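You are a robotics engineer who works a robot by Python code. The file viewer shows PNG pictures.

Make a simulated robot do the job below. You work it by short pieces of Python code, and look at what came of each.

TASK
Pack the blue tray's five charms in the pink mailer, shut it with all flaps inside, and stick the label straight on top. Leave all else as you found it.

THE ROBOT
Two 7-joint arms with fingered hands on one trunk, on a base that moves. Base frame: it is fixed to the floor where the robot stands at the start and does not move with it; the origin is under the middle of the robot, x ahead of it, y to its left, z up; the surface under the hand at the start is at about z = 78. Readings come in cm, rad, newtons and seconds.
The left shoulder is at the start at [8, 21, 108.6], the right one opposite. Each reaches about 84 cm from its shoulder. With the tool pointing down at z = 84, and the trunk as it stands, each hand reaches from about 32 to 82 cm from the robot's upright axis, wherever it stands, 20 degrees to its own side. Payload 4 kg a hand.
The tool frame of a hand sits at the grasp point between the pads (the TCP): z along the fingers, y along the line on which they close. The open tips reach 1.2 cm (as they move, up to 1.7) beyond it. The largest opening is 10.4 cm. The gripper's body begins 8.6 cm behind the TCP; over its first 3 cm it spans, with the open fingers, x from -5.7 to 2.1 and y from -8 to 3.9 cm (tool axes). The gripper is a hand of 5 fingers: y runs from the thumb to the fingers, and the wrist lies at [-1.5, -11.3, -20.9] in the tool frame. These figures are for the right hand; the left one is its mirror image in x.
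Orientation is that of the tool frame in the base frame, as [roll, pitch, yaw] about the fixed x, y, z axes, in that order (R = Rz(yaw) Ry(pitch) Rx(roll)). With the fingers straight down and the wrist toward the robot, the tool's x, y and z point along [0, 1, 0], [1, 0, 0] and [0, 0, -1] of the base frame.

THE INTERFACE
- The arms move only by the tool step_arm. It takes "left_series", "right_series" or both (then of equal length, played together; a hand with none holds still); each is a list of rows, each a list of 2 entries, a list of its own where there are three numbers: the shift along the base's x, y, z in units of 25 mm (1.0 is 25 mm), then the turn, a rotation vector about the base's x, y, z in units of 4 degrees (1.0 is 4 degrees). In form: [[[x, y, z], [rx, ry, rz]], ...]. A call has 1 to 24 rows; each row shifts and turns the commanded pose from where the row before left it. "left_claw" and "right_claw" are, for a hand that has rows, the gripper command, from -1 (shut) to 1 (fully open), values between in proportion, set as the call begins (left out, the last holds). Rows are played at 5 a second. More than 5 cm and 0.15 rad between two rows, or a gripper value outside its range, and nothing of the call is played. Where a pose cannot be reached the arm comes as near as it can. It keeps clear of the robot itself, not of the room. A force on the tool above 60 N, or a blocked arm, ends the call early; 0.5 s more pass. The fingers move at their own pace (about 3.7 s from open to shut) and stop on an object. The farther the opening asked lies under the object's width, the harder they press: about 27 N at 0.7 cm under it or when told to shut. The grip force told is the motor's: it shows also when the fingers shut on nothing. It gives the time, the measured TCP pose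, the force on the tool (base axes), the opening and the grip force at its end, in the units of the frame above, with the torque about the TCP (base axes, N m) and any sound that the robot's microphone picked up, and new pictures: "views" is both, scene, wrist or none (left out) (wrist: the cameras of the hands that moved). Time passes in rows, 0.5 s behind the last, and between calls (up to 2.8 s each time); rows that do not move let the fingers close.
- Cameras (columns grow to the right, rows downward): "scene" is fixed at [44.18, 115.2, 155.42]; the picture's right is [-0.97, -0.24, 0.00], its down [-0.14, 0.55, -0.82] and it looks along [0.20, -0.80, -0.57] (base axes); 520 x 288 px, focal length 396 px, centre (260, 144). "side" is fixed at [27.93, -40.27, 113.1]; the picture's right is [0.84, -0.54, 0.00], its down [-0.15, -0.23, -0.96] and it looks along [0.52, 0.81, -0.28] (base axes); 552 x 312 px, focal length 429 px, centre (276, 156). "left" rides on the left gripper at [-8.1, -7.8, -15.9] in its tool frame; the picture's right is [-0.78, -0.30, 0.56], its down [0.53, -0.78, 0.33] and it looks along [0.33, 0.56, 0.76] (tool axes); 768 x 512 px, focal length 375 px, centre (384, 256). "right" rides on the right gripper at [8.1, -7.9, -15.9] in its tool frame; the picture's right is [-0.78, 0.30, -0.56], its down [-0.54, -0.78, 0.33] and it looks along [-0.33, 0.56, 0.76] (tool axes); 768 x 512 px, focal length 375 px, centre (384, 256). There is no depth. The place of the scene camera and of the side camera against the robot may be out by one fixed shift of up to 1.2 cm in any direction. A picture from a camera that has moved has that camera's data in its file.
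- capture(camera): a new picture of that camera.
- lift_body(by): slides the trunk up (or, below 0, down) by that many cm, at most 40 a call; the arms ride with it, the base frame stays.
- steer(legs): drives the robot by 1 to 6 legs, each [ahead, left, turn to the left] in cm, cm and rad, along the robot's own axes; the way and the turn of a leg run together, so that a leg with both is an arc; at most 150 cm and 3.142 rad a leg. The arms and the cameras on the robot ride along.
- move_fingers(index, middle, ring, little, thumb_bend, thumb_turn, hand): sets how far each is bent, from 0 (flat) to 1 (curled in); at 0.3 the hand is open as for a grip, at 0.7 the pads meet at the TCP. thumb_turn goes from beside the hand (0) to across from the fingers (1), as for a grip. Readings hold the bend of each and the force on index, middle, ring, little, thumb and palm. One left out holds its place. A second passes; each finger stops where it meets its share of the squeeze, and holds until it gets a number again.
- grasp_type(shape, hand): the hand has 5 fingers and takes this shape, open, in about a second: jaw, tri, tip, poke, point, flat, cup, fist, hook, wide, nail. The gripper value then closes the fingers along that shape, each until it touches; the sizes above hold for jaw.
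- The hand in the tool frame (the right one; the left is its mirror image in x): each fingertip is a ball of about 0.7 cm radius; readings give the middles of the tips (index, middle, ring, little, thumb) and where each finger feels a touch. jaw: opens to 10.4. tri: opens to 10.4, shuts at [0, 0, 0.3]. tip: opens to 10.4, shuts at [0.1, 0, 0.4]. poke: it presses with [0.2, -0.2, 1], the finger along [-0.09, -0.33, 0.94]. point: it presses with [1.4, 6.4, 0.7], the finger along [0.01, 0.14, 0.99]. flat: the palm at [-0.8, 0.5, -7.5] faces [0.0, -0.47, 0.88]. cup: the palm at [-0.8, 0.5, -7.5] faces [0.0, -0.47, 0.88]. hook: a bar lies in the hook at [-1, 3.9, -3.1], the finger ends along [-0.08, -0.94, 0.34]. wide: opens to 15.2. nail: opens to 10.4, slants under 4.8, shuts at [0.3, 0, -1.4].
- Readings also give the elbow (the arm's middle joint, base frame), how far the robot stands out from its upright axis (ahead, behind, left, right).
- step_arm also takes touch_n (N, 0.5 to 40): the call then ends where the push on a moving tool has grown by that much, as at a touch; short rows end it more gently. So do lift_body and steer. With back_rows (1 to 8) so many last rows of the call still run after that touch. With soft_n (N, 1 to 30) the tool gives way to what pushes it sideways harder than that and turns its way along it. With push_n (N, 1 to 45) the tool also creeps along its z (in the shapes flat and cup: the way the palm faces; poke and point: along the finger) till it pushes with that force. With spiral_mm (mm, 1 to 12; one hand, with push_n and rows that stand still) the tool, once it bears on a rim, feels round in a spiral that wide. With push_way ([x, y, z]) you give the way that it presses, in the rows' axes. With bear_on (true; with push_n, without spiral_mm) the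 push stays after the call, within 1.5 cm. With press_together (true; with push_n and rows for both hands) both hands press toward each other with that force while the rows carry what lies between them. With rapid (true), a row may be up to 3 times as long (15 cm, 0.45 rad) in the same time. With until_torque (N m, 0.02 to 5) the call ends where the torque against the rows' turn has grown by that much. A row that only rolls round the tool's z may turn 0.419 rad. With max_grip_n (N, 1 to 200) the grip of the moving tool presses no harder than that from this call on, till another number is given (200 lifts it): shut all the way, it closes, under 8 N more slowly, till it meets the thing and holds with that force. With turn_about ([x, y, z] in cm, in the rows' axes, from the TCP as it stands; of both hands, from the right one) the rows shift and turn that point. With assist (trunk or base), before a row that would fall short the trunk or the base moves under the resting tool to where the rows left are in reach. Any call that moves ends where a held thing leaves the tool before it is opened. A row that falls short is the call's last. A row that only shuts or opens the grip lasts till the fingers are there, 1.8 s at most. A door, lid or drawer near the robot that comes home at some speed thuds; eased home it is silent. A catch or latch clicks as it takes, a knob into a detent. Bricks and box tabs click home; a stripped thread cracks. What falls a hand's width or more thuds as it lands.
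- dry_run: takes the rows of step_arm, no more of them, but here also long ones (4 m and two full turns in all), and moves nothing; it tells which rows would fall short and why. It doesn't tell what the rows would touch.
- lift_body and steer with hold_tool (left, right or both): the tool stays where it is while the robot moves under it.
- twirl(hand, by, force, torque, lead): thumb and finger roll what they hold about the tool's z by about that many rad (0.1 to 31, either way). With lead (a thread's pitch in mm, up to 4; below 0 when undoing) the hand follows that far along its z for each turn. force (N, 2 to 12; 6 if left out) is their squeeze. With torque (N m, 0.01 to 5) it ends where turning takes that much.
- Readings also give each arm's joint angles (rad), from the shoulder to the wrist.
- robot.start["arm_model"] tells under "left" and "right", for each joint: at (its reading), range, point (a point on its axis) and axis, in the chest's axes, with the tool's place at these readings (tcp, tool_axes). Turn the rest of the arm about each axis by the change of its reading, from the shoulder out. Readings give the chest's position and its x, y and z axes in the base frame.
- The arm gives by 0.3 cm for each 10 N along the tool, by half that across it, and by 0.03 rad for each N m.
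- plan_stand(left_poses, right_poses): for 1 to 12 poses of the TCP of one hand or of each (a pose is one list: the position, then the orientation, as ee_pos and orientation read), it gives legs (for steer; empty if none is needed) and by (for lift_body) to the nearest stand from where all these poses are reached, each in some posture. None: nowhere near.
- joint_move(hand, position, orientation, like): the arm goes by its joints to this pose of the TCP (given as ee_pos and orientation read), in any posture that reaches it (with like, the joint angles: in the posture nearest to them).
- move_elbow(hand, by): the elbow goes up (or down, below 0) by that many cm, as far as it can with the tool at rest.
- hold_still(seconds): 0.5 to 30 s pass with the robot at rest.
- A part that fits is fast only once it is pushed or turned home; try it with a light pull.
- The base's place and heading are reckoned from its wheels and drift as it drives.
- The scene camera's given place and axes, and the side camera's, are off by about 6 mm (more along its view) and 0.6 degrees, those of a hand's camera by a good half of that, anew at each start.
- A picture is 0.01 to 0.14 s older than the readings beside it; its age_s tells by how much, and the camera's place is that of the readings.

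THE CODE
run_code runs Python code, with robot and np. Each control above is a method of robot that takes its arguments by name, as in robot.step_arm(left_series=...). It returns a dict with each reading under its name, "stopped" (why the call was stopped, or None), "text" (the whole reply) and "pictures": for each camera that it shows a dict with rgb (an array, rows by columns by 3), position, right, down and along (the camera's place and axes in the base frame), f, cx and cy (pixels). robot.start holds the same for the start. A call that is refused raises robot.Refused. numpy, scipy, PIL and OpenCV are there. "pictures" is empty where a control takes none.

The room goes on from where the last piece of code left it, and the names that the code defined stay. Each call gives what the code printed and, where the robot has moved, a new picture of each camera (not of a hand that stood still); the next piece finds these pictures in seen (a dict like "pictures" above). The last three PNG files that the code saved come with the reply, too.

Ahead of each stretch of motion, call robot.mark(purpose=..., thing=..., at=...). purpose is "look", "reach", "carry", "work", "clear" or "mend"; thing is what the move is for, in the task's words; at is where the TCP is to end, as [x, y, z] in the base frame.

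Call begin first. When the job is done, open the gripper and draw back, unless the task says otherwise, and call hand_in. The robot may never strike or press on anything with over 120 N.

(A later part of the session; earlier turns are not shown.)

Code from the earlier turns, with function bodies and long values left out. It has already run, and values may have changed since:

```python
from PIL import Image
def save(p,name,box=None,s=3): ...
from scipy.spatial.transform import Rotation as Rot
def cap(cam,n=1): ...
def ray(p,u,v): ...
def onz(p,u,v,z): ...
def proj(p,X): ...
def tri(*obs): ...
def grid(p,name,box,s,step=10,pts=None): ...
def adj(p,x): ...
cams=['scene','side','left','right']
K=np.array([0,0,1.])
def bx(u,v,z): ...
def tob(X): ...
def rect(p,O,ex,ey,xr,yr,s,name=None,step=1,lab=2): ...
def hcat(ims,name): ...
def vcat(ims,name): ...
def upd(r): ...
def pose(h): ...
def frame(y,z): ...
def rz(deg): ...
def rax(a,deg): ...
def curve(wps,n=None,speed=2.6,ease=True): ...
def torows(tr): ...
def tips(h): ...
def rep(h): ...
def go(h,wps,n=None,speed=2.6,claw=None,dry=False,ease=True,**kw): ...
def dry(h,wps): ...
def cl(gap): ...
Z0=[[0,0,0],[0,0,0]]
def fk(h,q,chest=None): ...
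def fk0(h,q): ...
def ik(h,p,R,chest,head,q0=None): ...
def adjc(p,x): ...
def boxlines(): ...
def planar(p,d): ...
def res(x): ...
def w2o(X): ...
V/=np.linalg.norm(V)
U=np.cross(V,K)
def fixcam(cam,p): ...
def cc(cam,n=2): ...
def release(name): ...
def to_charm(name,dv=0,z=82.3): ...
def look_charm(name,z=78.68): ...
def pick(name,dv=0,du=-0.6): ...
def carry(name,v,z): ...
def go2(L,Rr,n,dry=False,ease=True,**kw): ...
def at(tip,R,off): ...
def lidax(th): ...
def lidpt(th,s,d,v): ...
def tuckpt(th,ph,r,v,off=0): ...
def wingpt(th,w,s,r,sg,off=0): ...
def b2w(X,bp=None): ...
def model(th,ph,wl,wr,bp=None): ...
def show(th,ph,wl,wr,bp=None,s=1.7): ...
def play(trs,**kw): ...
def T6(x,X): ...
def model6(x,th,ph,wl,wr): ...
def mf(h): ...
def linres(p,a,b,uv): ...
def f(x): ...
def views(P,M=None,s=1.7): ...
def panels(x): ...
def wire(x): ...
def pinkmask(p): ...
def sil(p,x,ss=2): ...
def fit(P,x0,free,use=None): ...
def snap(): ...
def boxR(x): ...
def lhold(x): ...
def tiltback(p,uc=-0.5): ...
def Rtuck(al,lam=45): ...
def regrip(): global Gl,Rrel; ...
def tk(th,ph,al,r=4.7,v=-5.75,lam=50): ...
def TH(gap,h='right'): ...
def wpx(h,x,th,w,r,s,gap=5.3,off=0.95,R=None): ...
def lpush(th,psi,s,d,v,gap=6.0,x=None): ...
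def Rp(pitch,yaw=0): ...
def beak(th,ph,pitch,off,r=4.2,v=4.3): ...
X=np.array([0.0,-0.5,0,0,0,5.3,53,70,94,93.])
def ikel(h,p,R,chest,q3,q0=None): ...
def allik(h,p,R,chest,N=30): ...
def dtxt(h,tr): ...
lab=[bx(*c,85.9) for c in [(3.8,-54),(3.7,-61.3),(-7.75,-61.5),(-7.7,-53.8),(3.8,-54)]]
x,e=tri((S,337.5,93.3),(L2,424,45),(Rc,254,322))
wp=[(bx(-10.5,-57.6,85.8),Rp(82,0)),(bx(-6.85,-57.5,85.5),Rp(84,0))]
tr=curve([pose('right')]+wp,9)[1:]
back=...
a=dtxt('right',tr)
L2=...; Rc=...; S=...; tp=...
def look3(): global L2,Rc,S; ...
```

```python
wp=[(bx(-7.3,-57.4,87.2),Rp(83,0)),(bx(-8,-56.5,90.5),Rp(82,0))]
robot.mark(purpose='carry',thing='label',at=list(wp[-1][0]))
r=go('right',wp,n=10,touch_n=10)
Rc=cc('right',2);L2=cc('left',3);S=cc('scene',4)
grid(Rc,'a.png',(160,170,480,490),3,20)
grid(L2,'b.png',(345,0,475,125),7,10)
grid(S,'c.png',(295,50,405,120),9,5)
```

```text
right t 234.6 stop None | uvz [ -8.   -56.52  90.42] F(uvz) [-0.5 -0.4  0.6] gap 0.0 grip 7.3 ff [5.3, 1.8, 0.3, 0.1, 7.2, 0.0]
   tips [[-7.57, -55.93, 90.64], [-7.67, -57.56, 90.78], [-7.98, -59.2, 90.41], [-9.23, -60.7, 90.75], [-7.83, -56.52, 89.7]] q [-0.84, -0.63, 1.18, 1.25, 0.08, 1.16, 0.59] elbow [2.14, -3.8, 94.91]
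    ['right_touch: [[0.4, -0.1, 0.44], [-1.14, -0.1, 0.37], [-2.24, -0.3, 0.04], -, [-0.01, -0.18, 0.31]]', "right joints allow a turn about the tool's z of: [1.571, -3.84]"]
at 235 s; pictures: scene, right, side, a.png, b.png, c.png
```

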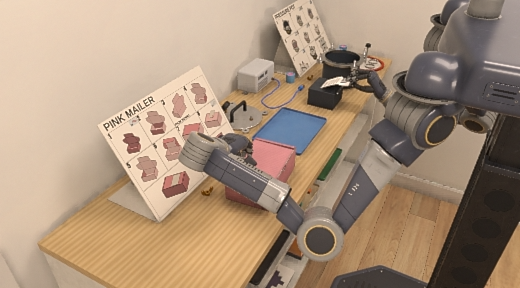

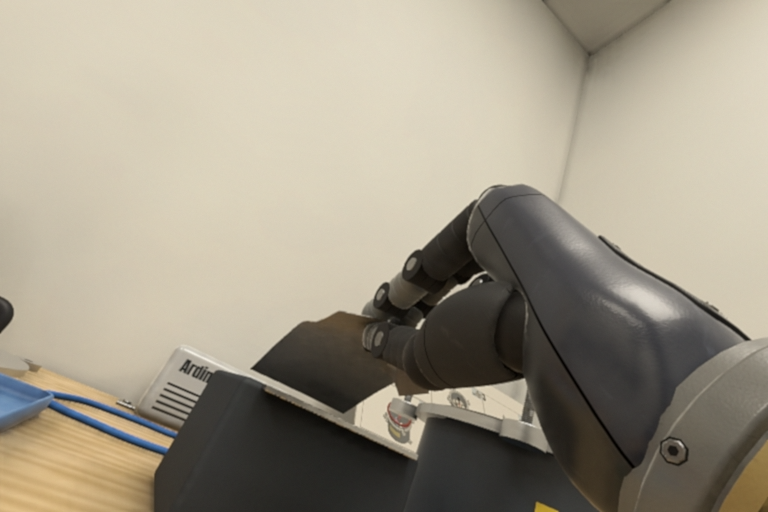

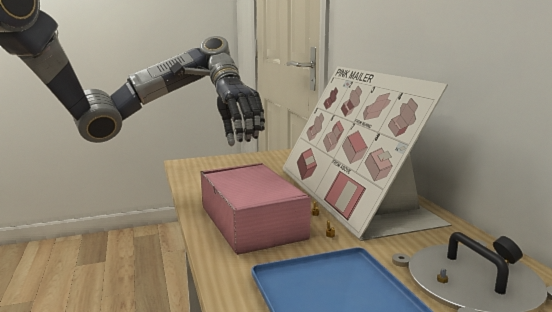

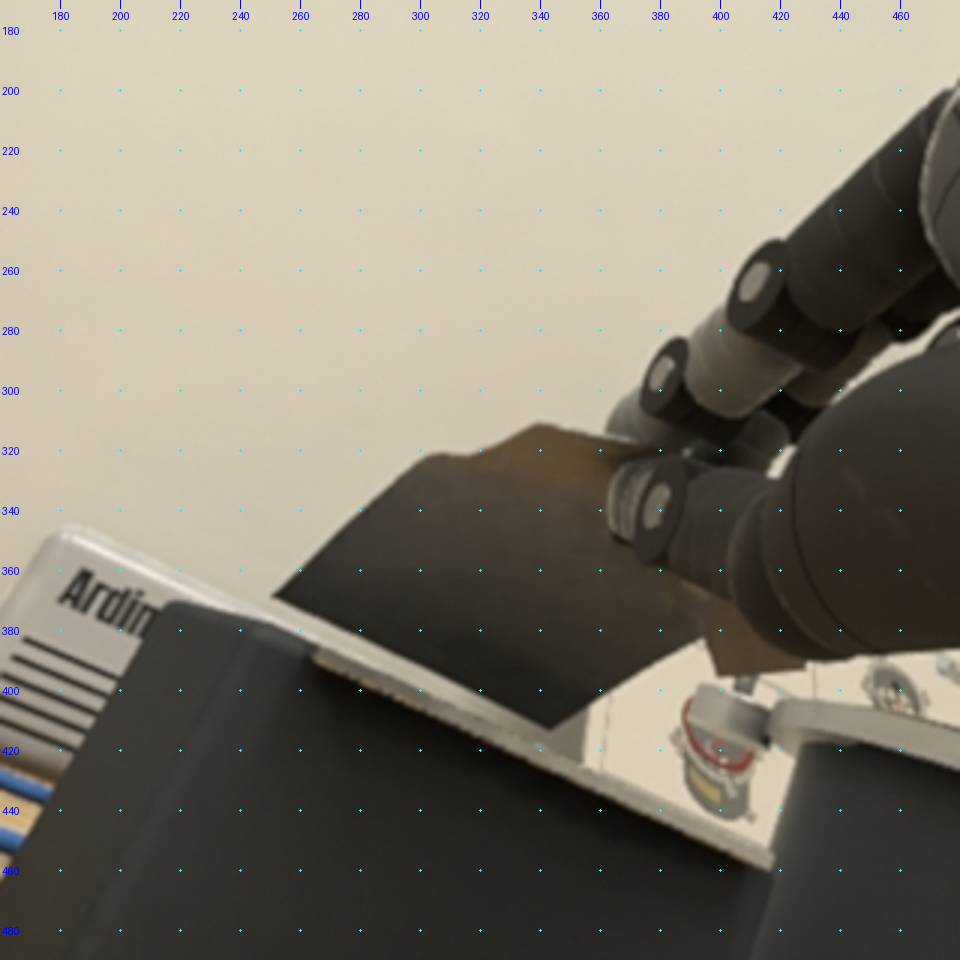

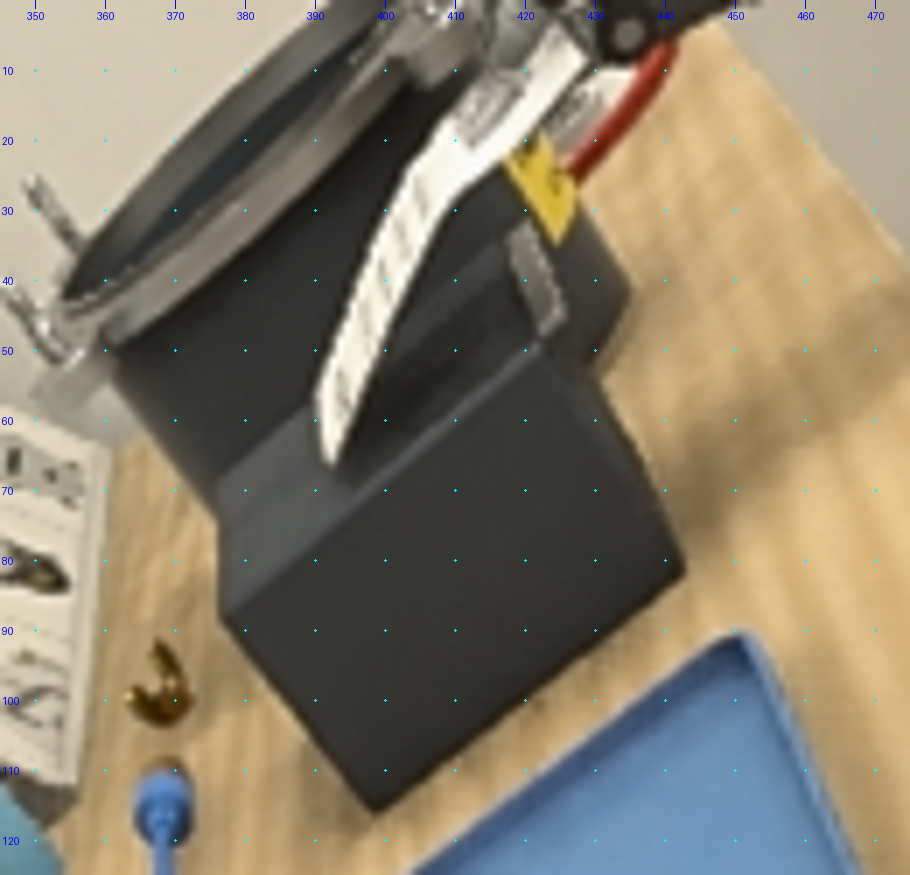

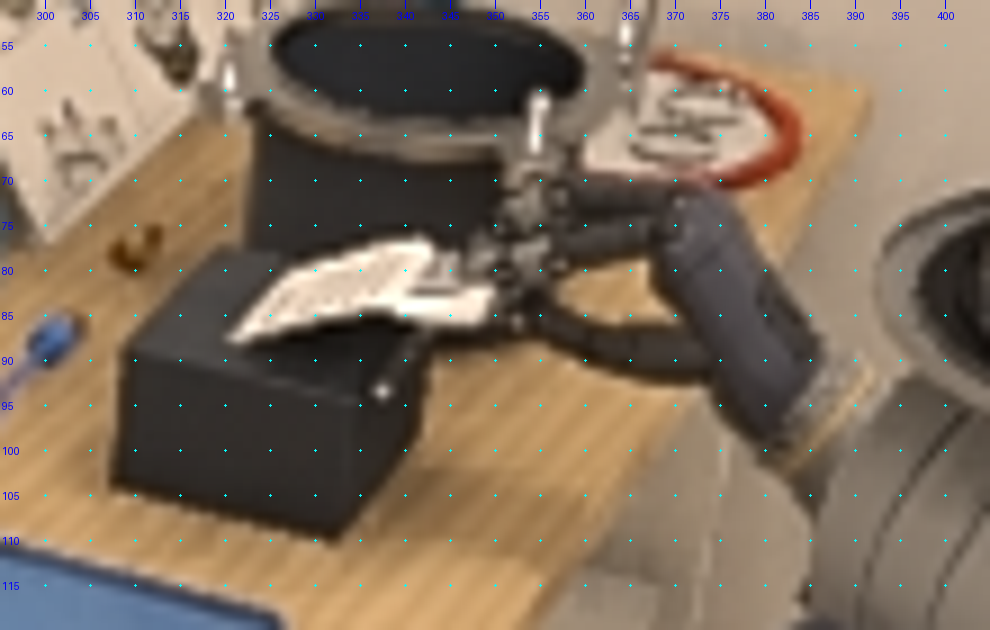

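```python
tgt=T6(X,[-4.6,-1.8,92.6])
wp=[(bx(-6,-45,93.5),Rp(82,0)),(bx(-4,-30,94.5),Rp(82,2)),(bx(-4.2,-15,94.2),Rp(82,4)),(tgt,Rp(82,5.3))]
tr=curve([pose('right')]+wp,24)[1:]
a=dtxt('right',tr);print(a)
print(dtxt('right',curve([pose('right')]+wp,16)[1:]+[(tgt-4*K-0.5*U,Rp(78,5.3)),(tgt-4*K-6*U,Rp(72,5.3))]))
if a.startswith('every'):
    robot.mark(purpose='carry',thing='label',at=list(tgt))
    r=play({'right':tr})
    P={c:cc(c,3) for c in cams};views(P)
```

```text
every row is in reach
every row is in reach
right t 240.3 stop None | uvz [-4.59 -2.63 92.43] F(uvz) [-0.2 -0.5 -1. ] gap 0.0 grip 7.5 ff [5.0, 1.8, 0.3, 0.0, 7.3, 0.0]
   tips [[-4.22, -2.0, 92.64], [-4.16, -3.63, 92.8], [-4.32, -5.3, 92.43], [-5.41, -6.91, 92.8], [-4.39, -2.66, 91.68]] q [-0.05, 0.01, -1.06, 1.36, 0.93, 1.2, -1.09] elbow [17.44, 3.28, 88.72]
    ['right_touch: [[0.4, -0.14, 0.37], [-1.09, -0.25, 0.31], -, -, [-0.01, -0.21, 0.28]]', "right joints allow a turn about the tool's z of: [3.665, -4.363]"]
at 240 s; pictures: scene, right, side, a.png, b.png, c.png
```

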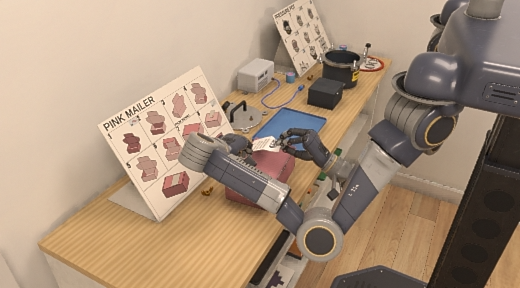

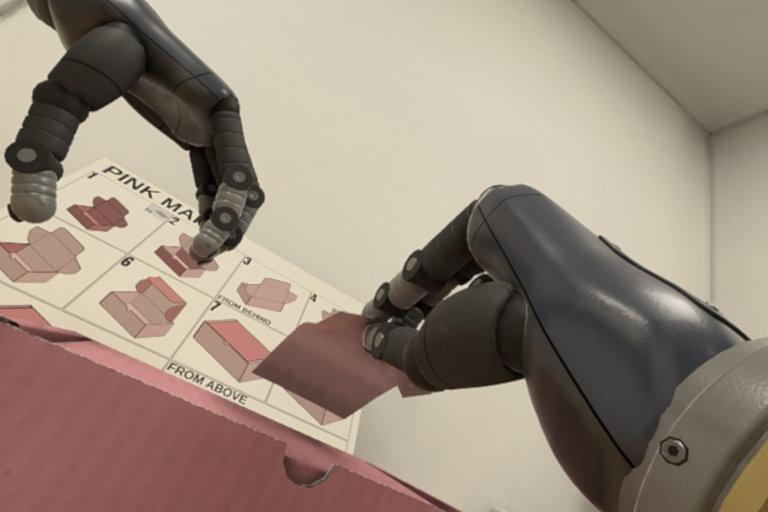

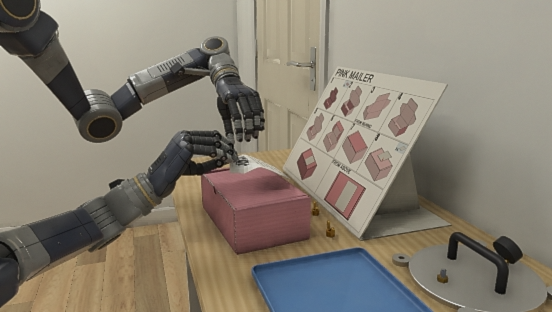

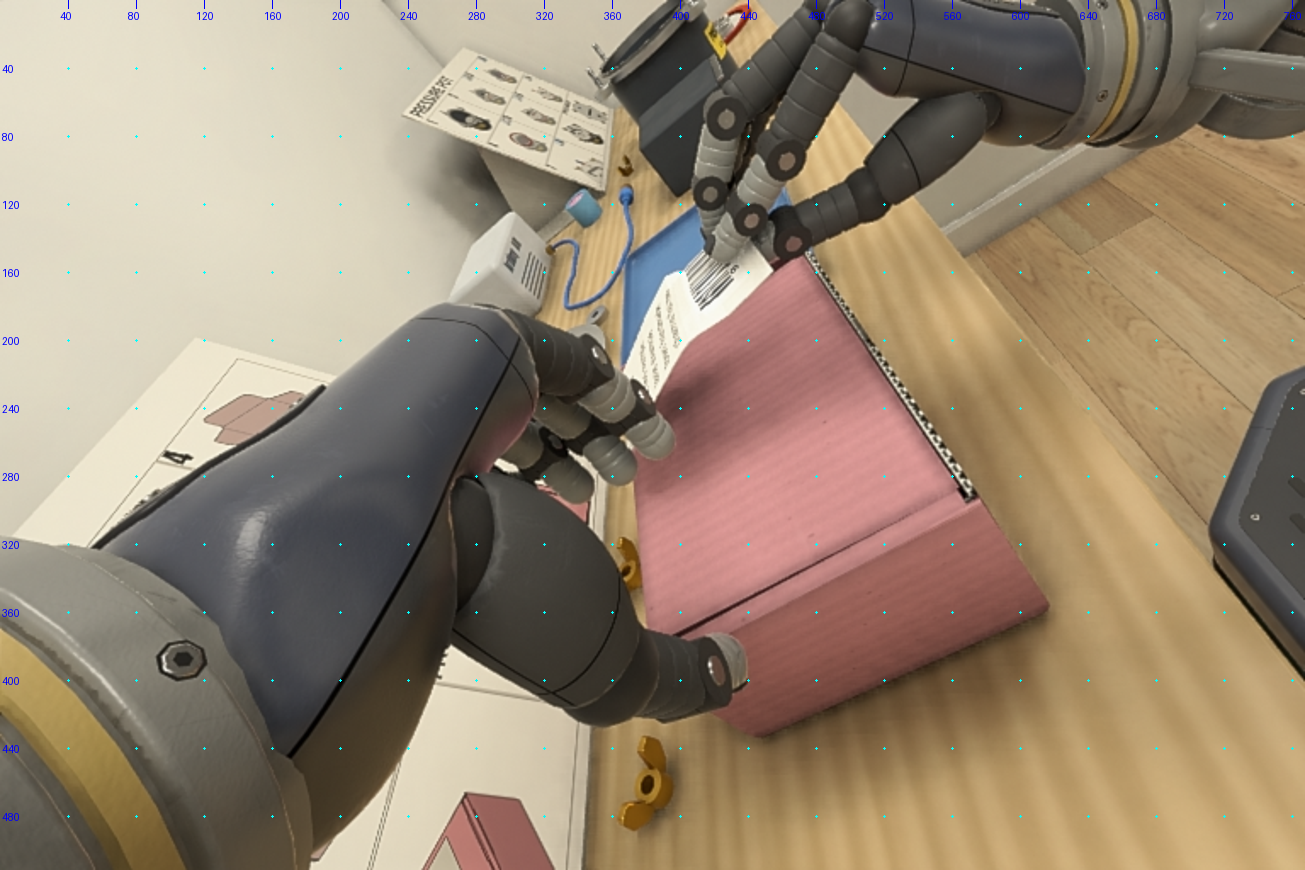

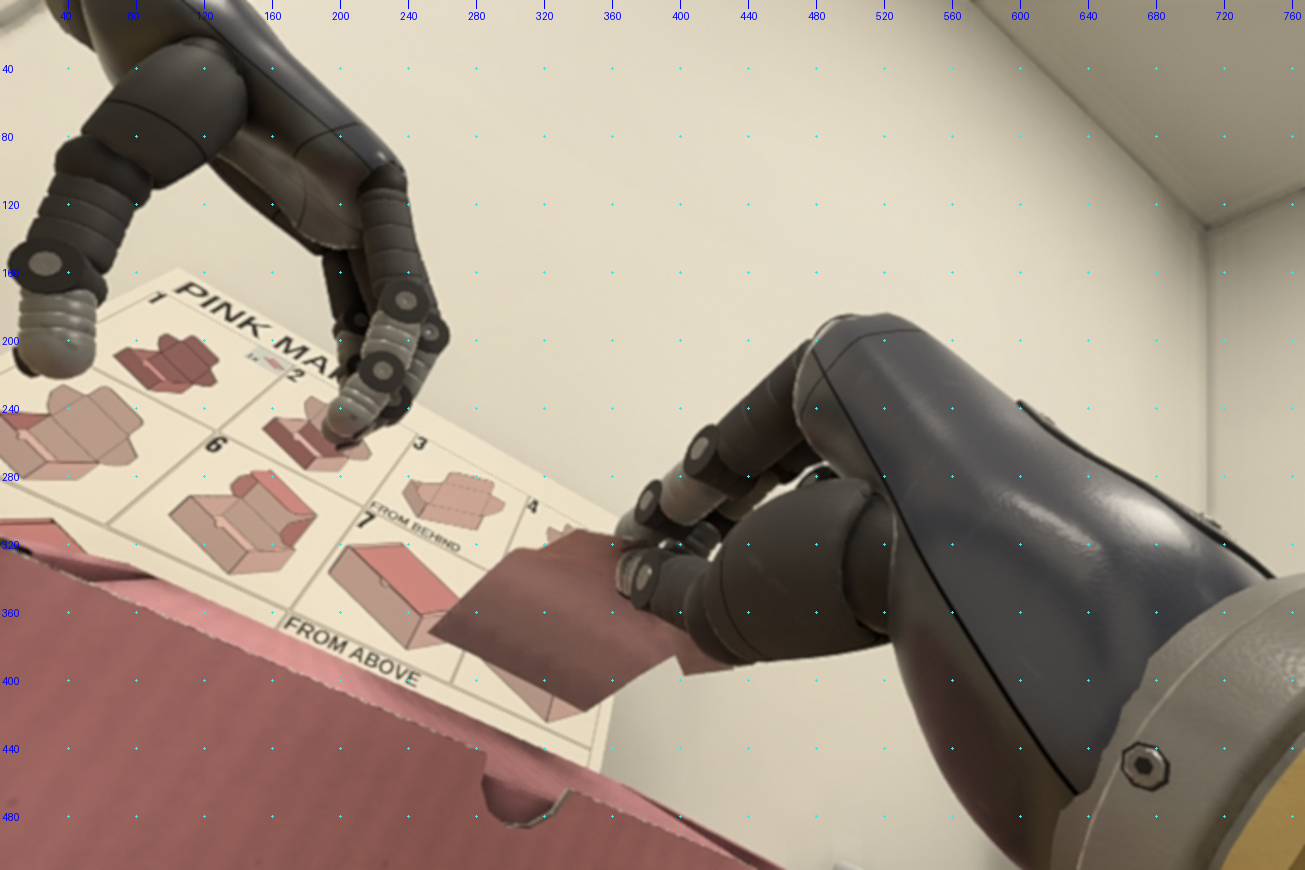

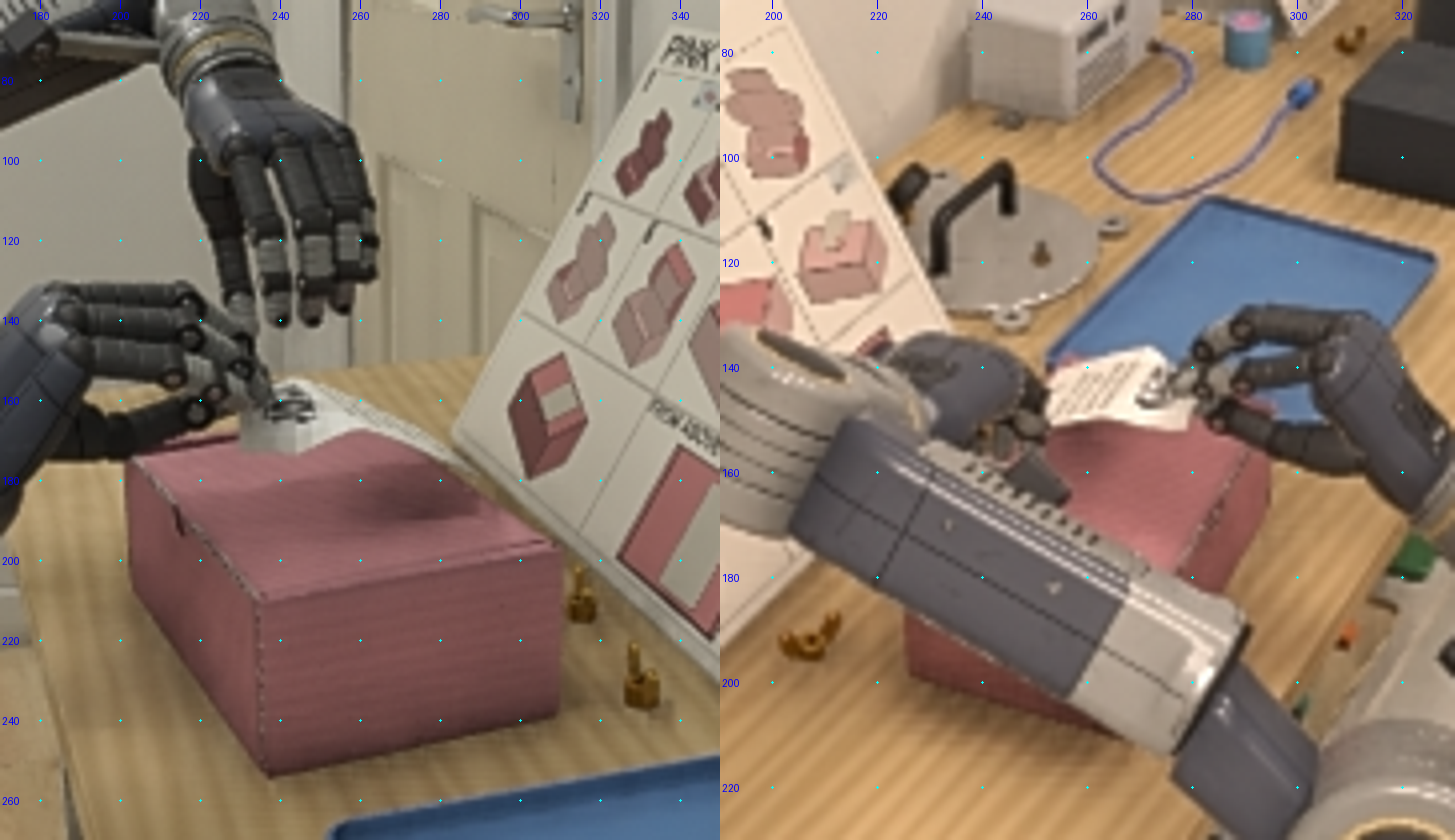

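```python
P={c:cc(c,6) for c in cams};Ph=P
def toploop(x,z=86): return [T6(x,[a*6.72,b*10.9,z]) for a,b in [(1,1),(1,-1),(-1,-1),(-1,1),(1,1)]]
M=[toploop(X),toploop(X,78.15)]
grid(P['left'],'a.png',(340,120,640,450),3.6,20,pts=M)
grid(P['right'],'b.png',(220,280,480,512),5,20,pts=M)
grid(P['side'],'t1.png',(195,140,320,260),7,10,pts=M);grid(P['scene'],'t2.png',(215,120,305,210),9.3,10,pts=M)
hcat([Image.open('t1.png').copy(),Image.open('t2.png').copy()],'c.png');import os;os.remove('t1.png');os.remove('t2.png')
```

```text
at 240 s; pictures: a.png, b.png, c.png
```

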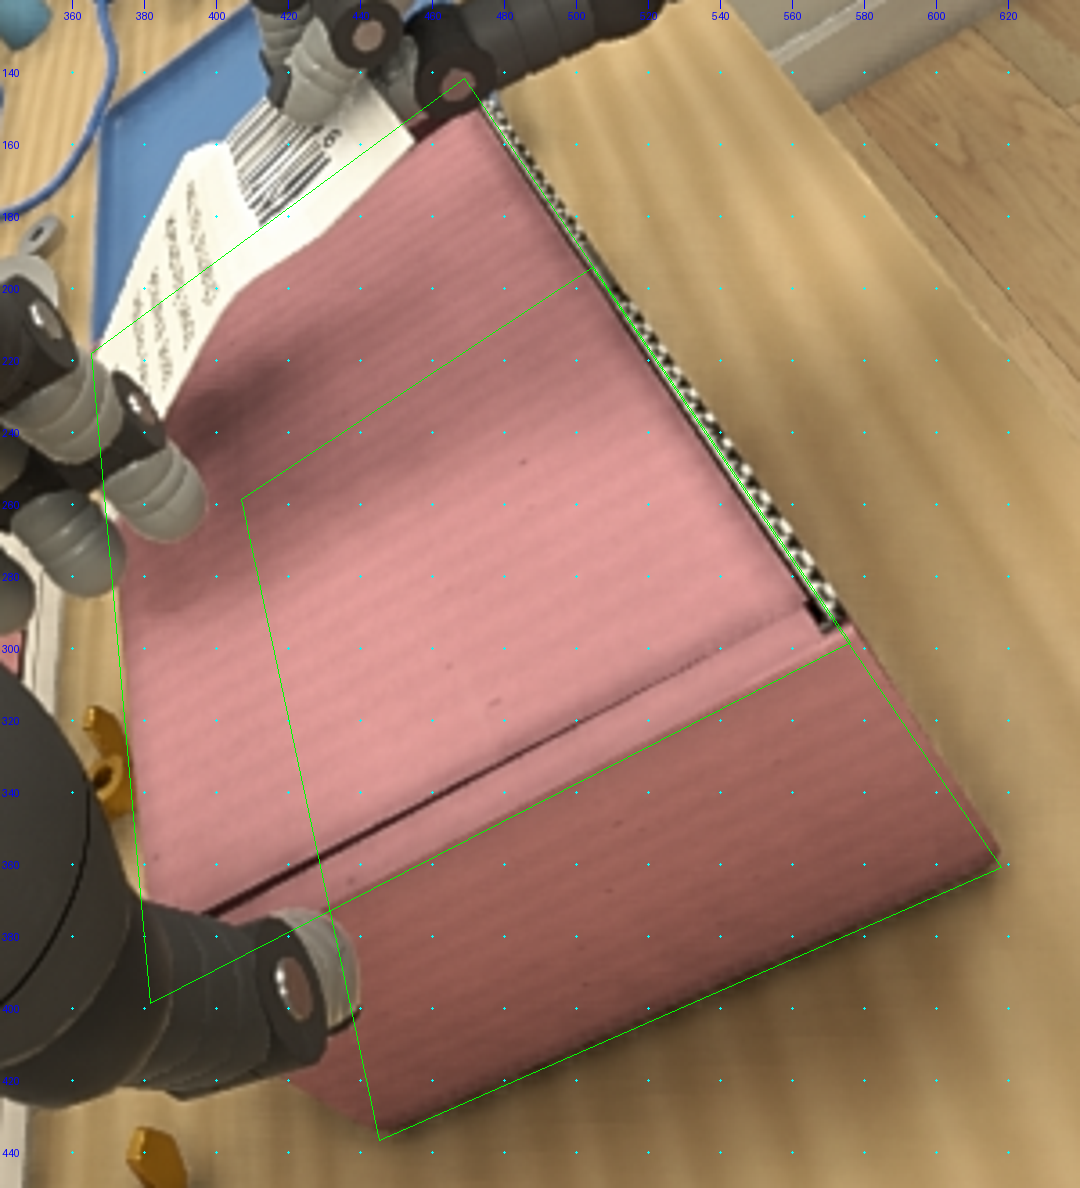

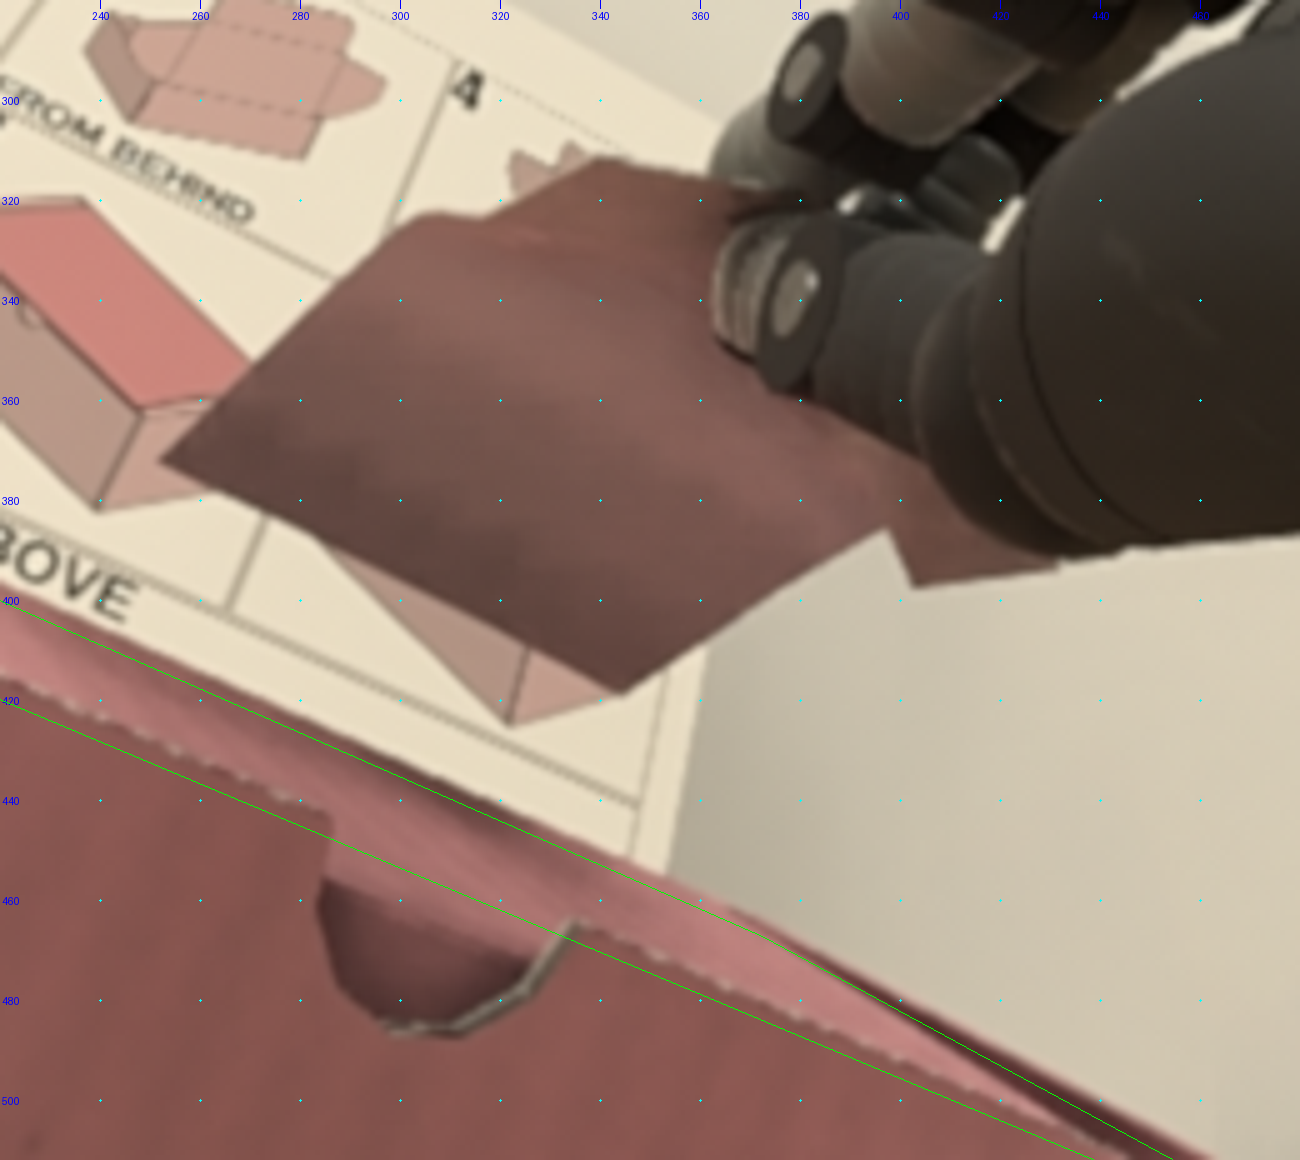

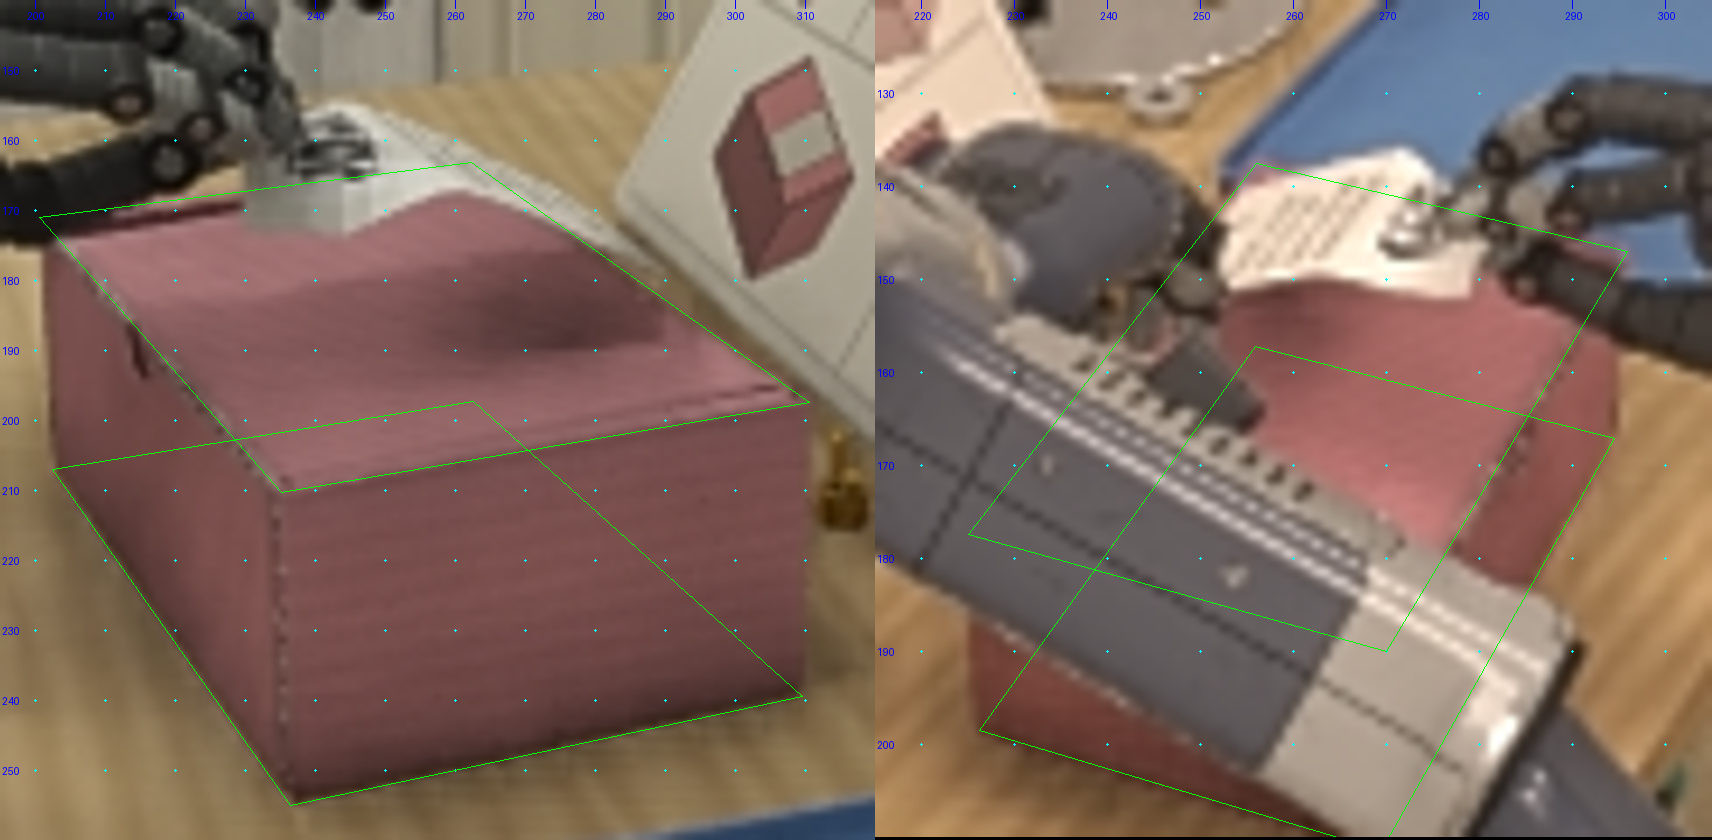

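```python
X=np.array(X,float);X[0]=-0.18;X[1]=-0.62
def loc(p): 
    q=tob(np.array(p))-[X[0],X[1],0];return Rot.from_euler('z',-X[5],degrees=True).apply(q)
Lf,Rt,Sd,Sc=P['left'],P['right'],P['side'],P['scene']
def t3(n,*o): x,e=tri(*o);print(n,loc(x).round(2),e);return loc(x)
nl=t3('NL',(Rt,339.5,311.3),(Lf,455.3,159.5),(Sc,278.7,151.8))
la=t3('LA',(Rt,317,323.3),(Lf,428,186))
lb=t3('LB',(Rt,304,322.5),(Lf,406,201),(Sc,262,150))
ra=t3('RA',(Rt,402.7,397.3),(Sd,244,173.7))
rb=t3('RB',(Lf,391,162.5),(Sd,260,167),(Sc,272.5,136))
fr=t3('FR',(Rt,344.3,418.8),(Sd,290,179.5))
def rayplane(pa,uv,pb,a,b):
    o,d=ray(pa,*uv);o2,d1=ray(pb,*a);_,d2=ray(pb,*b);n=np.cross(d1,d2);return o+d*((o2-o)@n)/(d@n)
fl=loc(rayplane(Rt,(251.5,371.7),Lf,(406,201),(386,235)));fr2=loc(rayplane(Rt,(344.3,418.8),Lf,(391,162.5),(367,216)))
print('FL',fl.round(2),'FR',fr2.round(2),np.linalg.norm(fl-fr2),np.linalg.norm(fl-fr))
print([round(np.linalg.norm(a-b),2) for a,b in [(nl,la),(la,lb),(lb,fl),(ra,rb),(rb,fr),(rb,fr2),(lb,rb)]])
print('tcp',loc(pose('right')[0]).round(2),loc(tips('right')).round(2))
for uv in [(251.5,371.7),(344.3,418.8)]:
    o,d=ray(Rt,*uv);print([loc(o+d*t).round(2).tolist() for t in (26,27,28,29,30,31,32)])
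grid(Sd,'a.png',(220,145,305,195),14,5)
```

```text
NL [-5.26  1.3  91.82] [0.05, 0.07, 0.02]
LA [-2.74  1.25 91.4 ] [0.05, 0.05]
LB [-0.67  1.48 91.46] [0.12, 0.29, 0.39]
RA [-2.99 -4.96 89.96] [0.14, 0.14]
RB [-0.45 -6.32 91.18] [0.16, 0.15, 0.01]
FR [ 5.14 -6.15 88.09] [0.08, 0.08]
FL [ 5.86  1.26 88.34] FR [ 5.37 -6.23 88.17] 7.509220767687092 7.451468763955652
[np.float64(2.56), np.float64(2.08), np.float64(7.24), np.float64(3.13), np.float64(6.38), np.float64(6.55), np.float64(7.81)]
tcp [-4.58 -1.59 92.43] [[-4.15 -1.   92.64]
 [-4.24 -2.63 92.8 ]
 [-4.55 -4.27 92.43]
 [-5.79 -5.78 92.8 ]
 [-4.38 -1.65 91.68]]
[[4.14, 1.61, 88.26], [5.12, 1.41, 88.31], [6.1, 1.21, 88.35], [7.08, 1.01, 88.39], [8.05, 0.81, 88.44], [9.03, 0.61, 88.48], [10.01, 0.4, 88.52]]
[[2.03, -4.59, 88.04], [2.92, -5.03, 88.08], [3.82, -5.47, 88.11], [4.72, -5.91, 88.15], [5.62, -6.35, 88.18], [6.51, -6.79, 88.22], [7.41, -7.23, 88.25]]
at 240 s; pictures: a.png
```

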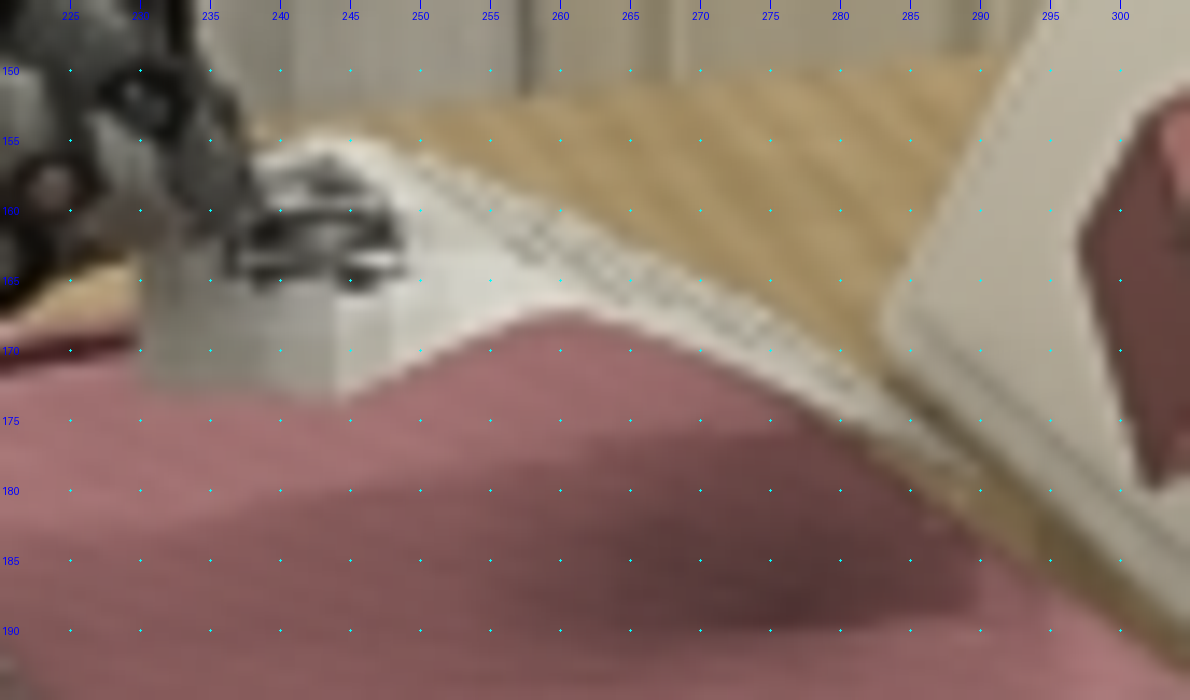

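```python
def lp(u,v,z,psi=90,yaw=0):
    p=np.radians(psi);return (T6(X,[u,v,z]),rz(X[5]+yaw)*frame(np.cos(p)*K-np.sin(p)*V,-np.sin(p)*K-np.cos(p)*V))
p,R=pose('right')
Ub=rz(X[5]).apply(U);Vb=rz(X[5]).apply(V)
wr=(p+0.2*Ub-2.55*K+0.1*Vb,rz(1.5)*Rot.from_rotvec(Ub*np.radians(-1.2))*R)
trR=curve([pose('right'),(p+0.2*Ub-1.3*K+0.1*Vb,wr[1]),wr],8)[1:];trR+=[trR[-1]]*6
wl=[lp(3.3,3.5,92.3,82),lp(4.2,-2.0,89.3,90)]
trL=curve([pose('left')]+wl,14)[1:]
a=dtxt('right',trR);b=dtxt('left',trL+[lp(4.2,-2,87)]);print(a,b)
if a.startswith('every') and b.startswith('every'):
    robot.mark(purpose='carry',thing='label',at=list(wr[0]))
    r=play({'left':trL,'right':trR},left_claw=cl(3.5))
    P={c:cc(c,3) for c in cams};views(P)
```

```text
every row is in reach every row is in reach
left t 243.5 stop None | uvz [ 4.1  -2.21 89.18] F(uvz) [-0.4 -0.4 -0.1] gap 3.35 grip 0.1 ff [0.1, 0.0, 0.0, 0.1, 0.0, 0.0]
   tips [[3.7, -4.63, 88.83], [5.43, -4.54, 88.74], [7.13, -4.51, 89.17], [8.65, -4.49, 90.38], [3.87, 0.3, 88.93]] q [0.48, 0.89, -0.89, 1.34, 1.23, -1.54, -0.94] elbow [50.89, 51.61, 98.7]
    ['right_touch: [[0.37, -0.06, 0.37], [-1.08, -0.19, 0.31], [-2.17, -0.32, -0.04], -, [-0.09, -0.21, 0.29]]', "left joints allow a turn about the tool's z of: [2.094, -2.269]", "right joints allow a turn about the tool's z of: [3.665, -1.222]"]
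right t 243.5 stop None | uvz [-4.27 -2.62 90.01] F(uvz) [-0.   0.2 -0.4] gap 0.0 grip 7.2 ff [4.7, 2.0, 0.6, 0.0, 7.0, 0.1]
   tips [[-3.9, -1.98, 90.21], [-3.81, -3.61, 90.4], [-3.93, -5.28, 90.06], [-4.99, -6.91, 90.45], [-4.04, -2.7, 89.29]] q [-0.04, 0.02, -1.05, 1.26, 0.88, 1.22, -1.0] elbow [17.63, 3.27, 88.63]
    ['right_touch: [[0.37, -0.06, 0.37], [-1.08, -0.19, 0.31], [-2.17, -0.32, -0.04], -, [-0.09, -0.21, 0.29]]', "left joints allow a turn about the tool's z of: [2.094, -2.269]", "right joints allow a turn about the tool's z of: [3.665, -1.222]"]
at 243 s; pictures: scene, right, left, side, a.png, b.png, c.png
```

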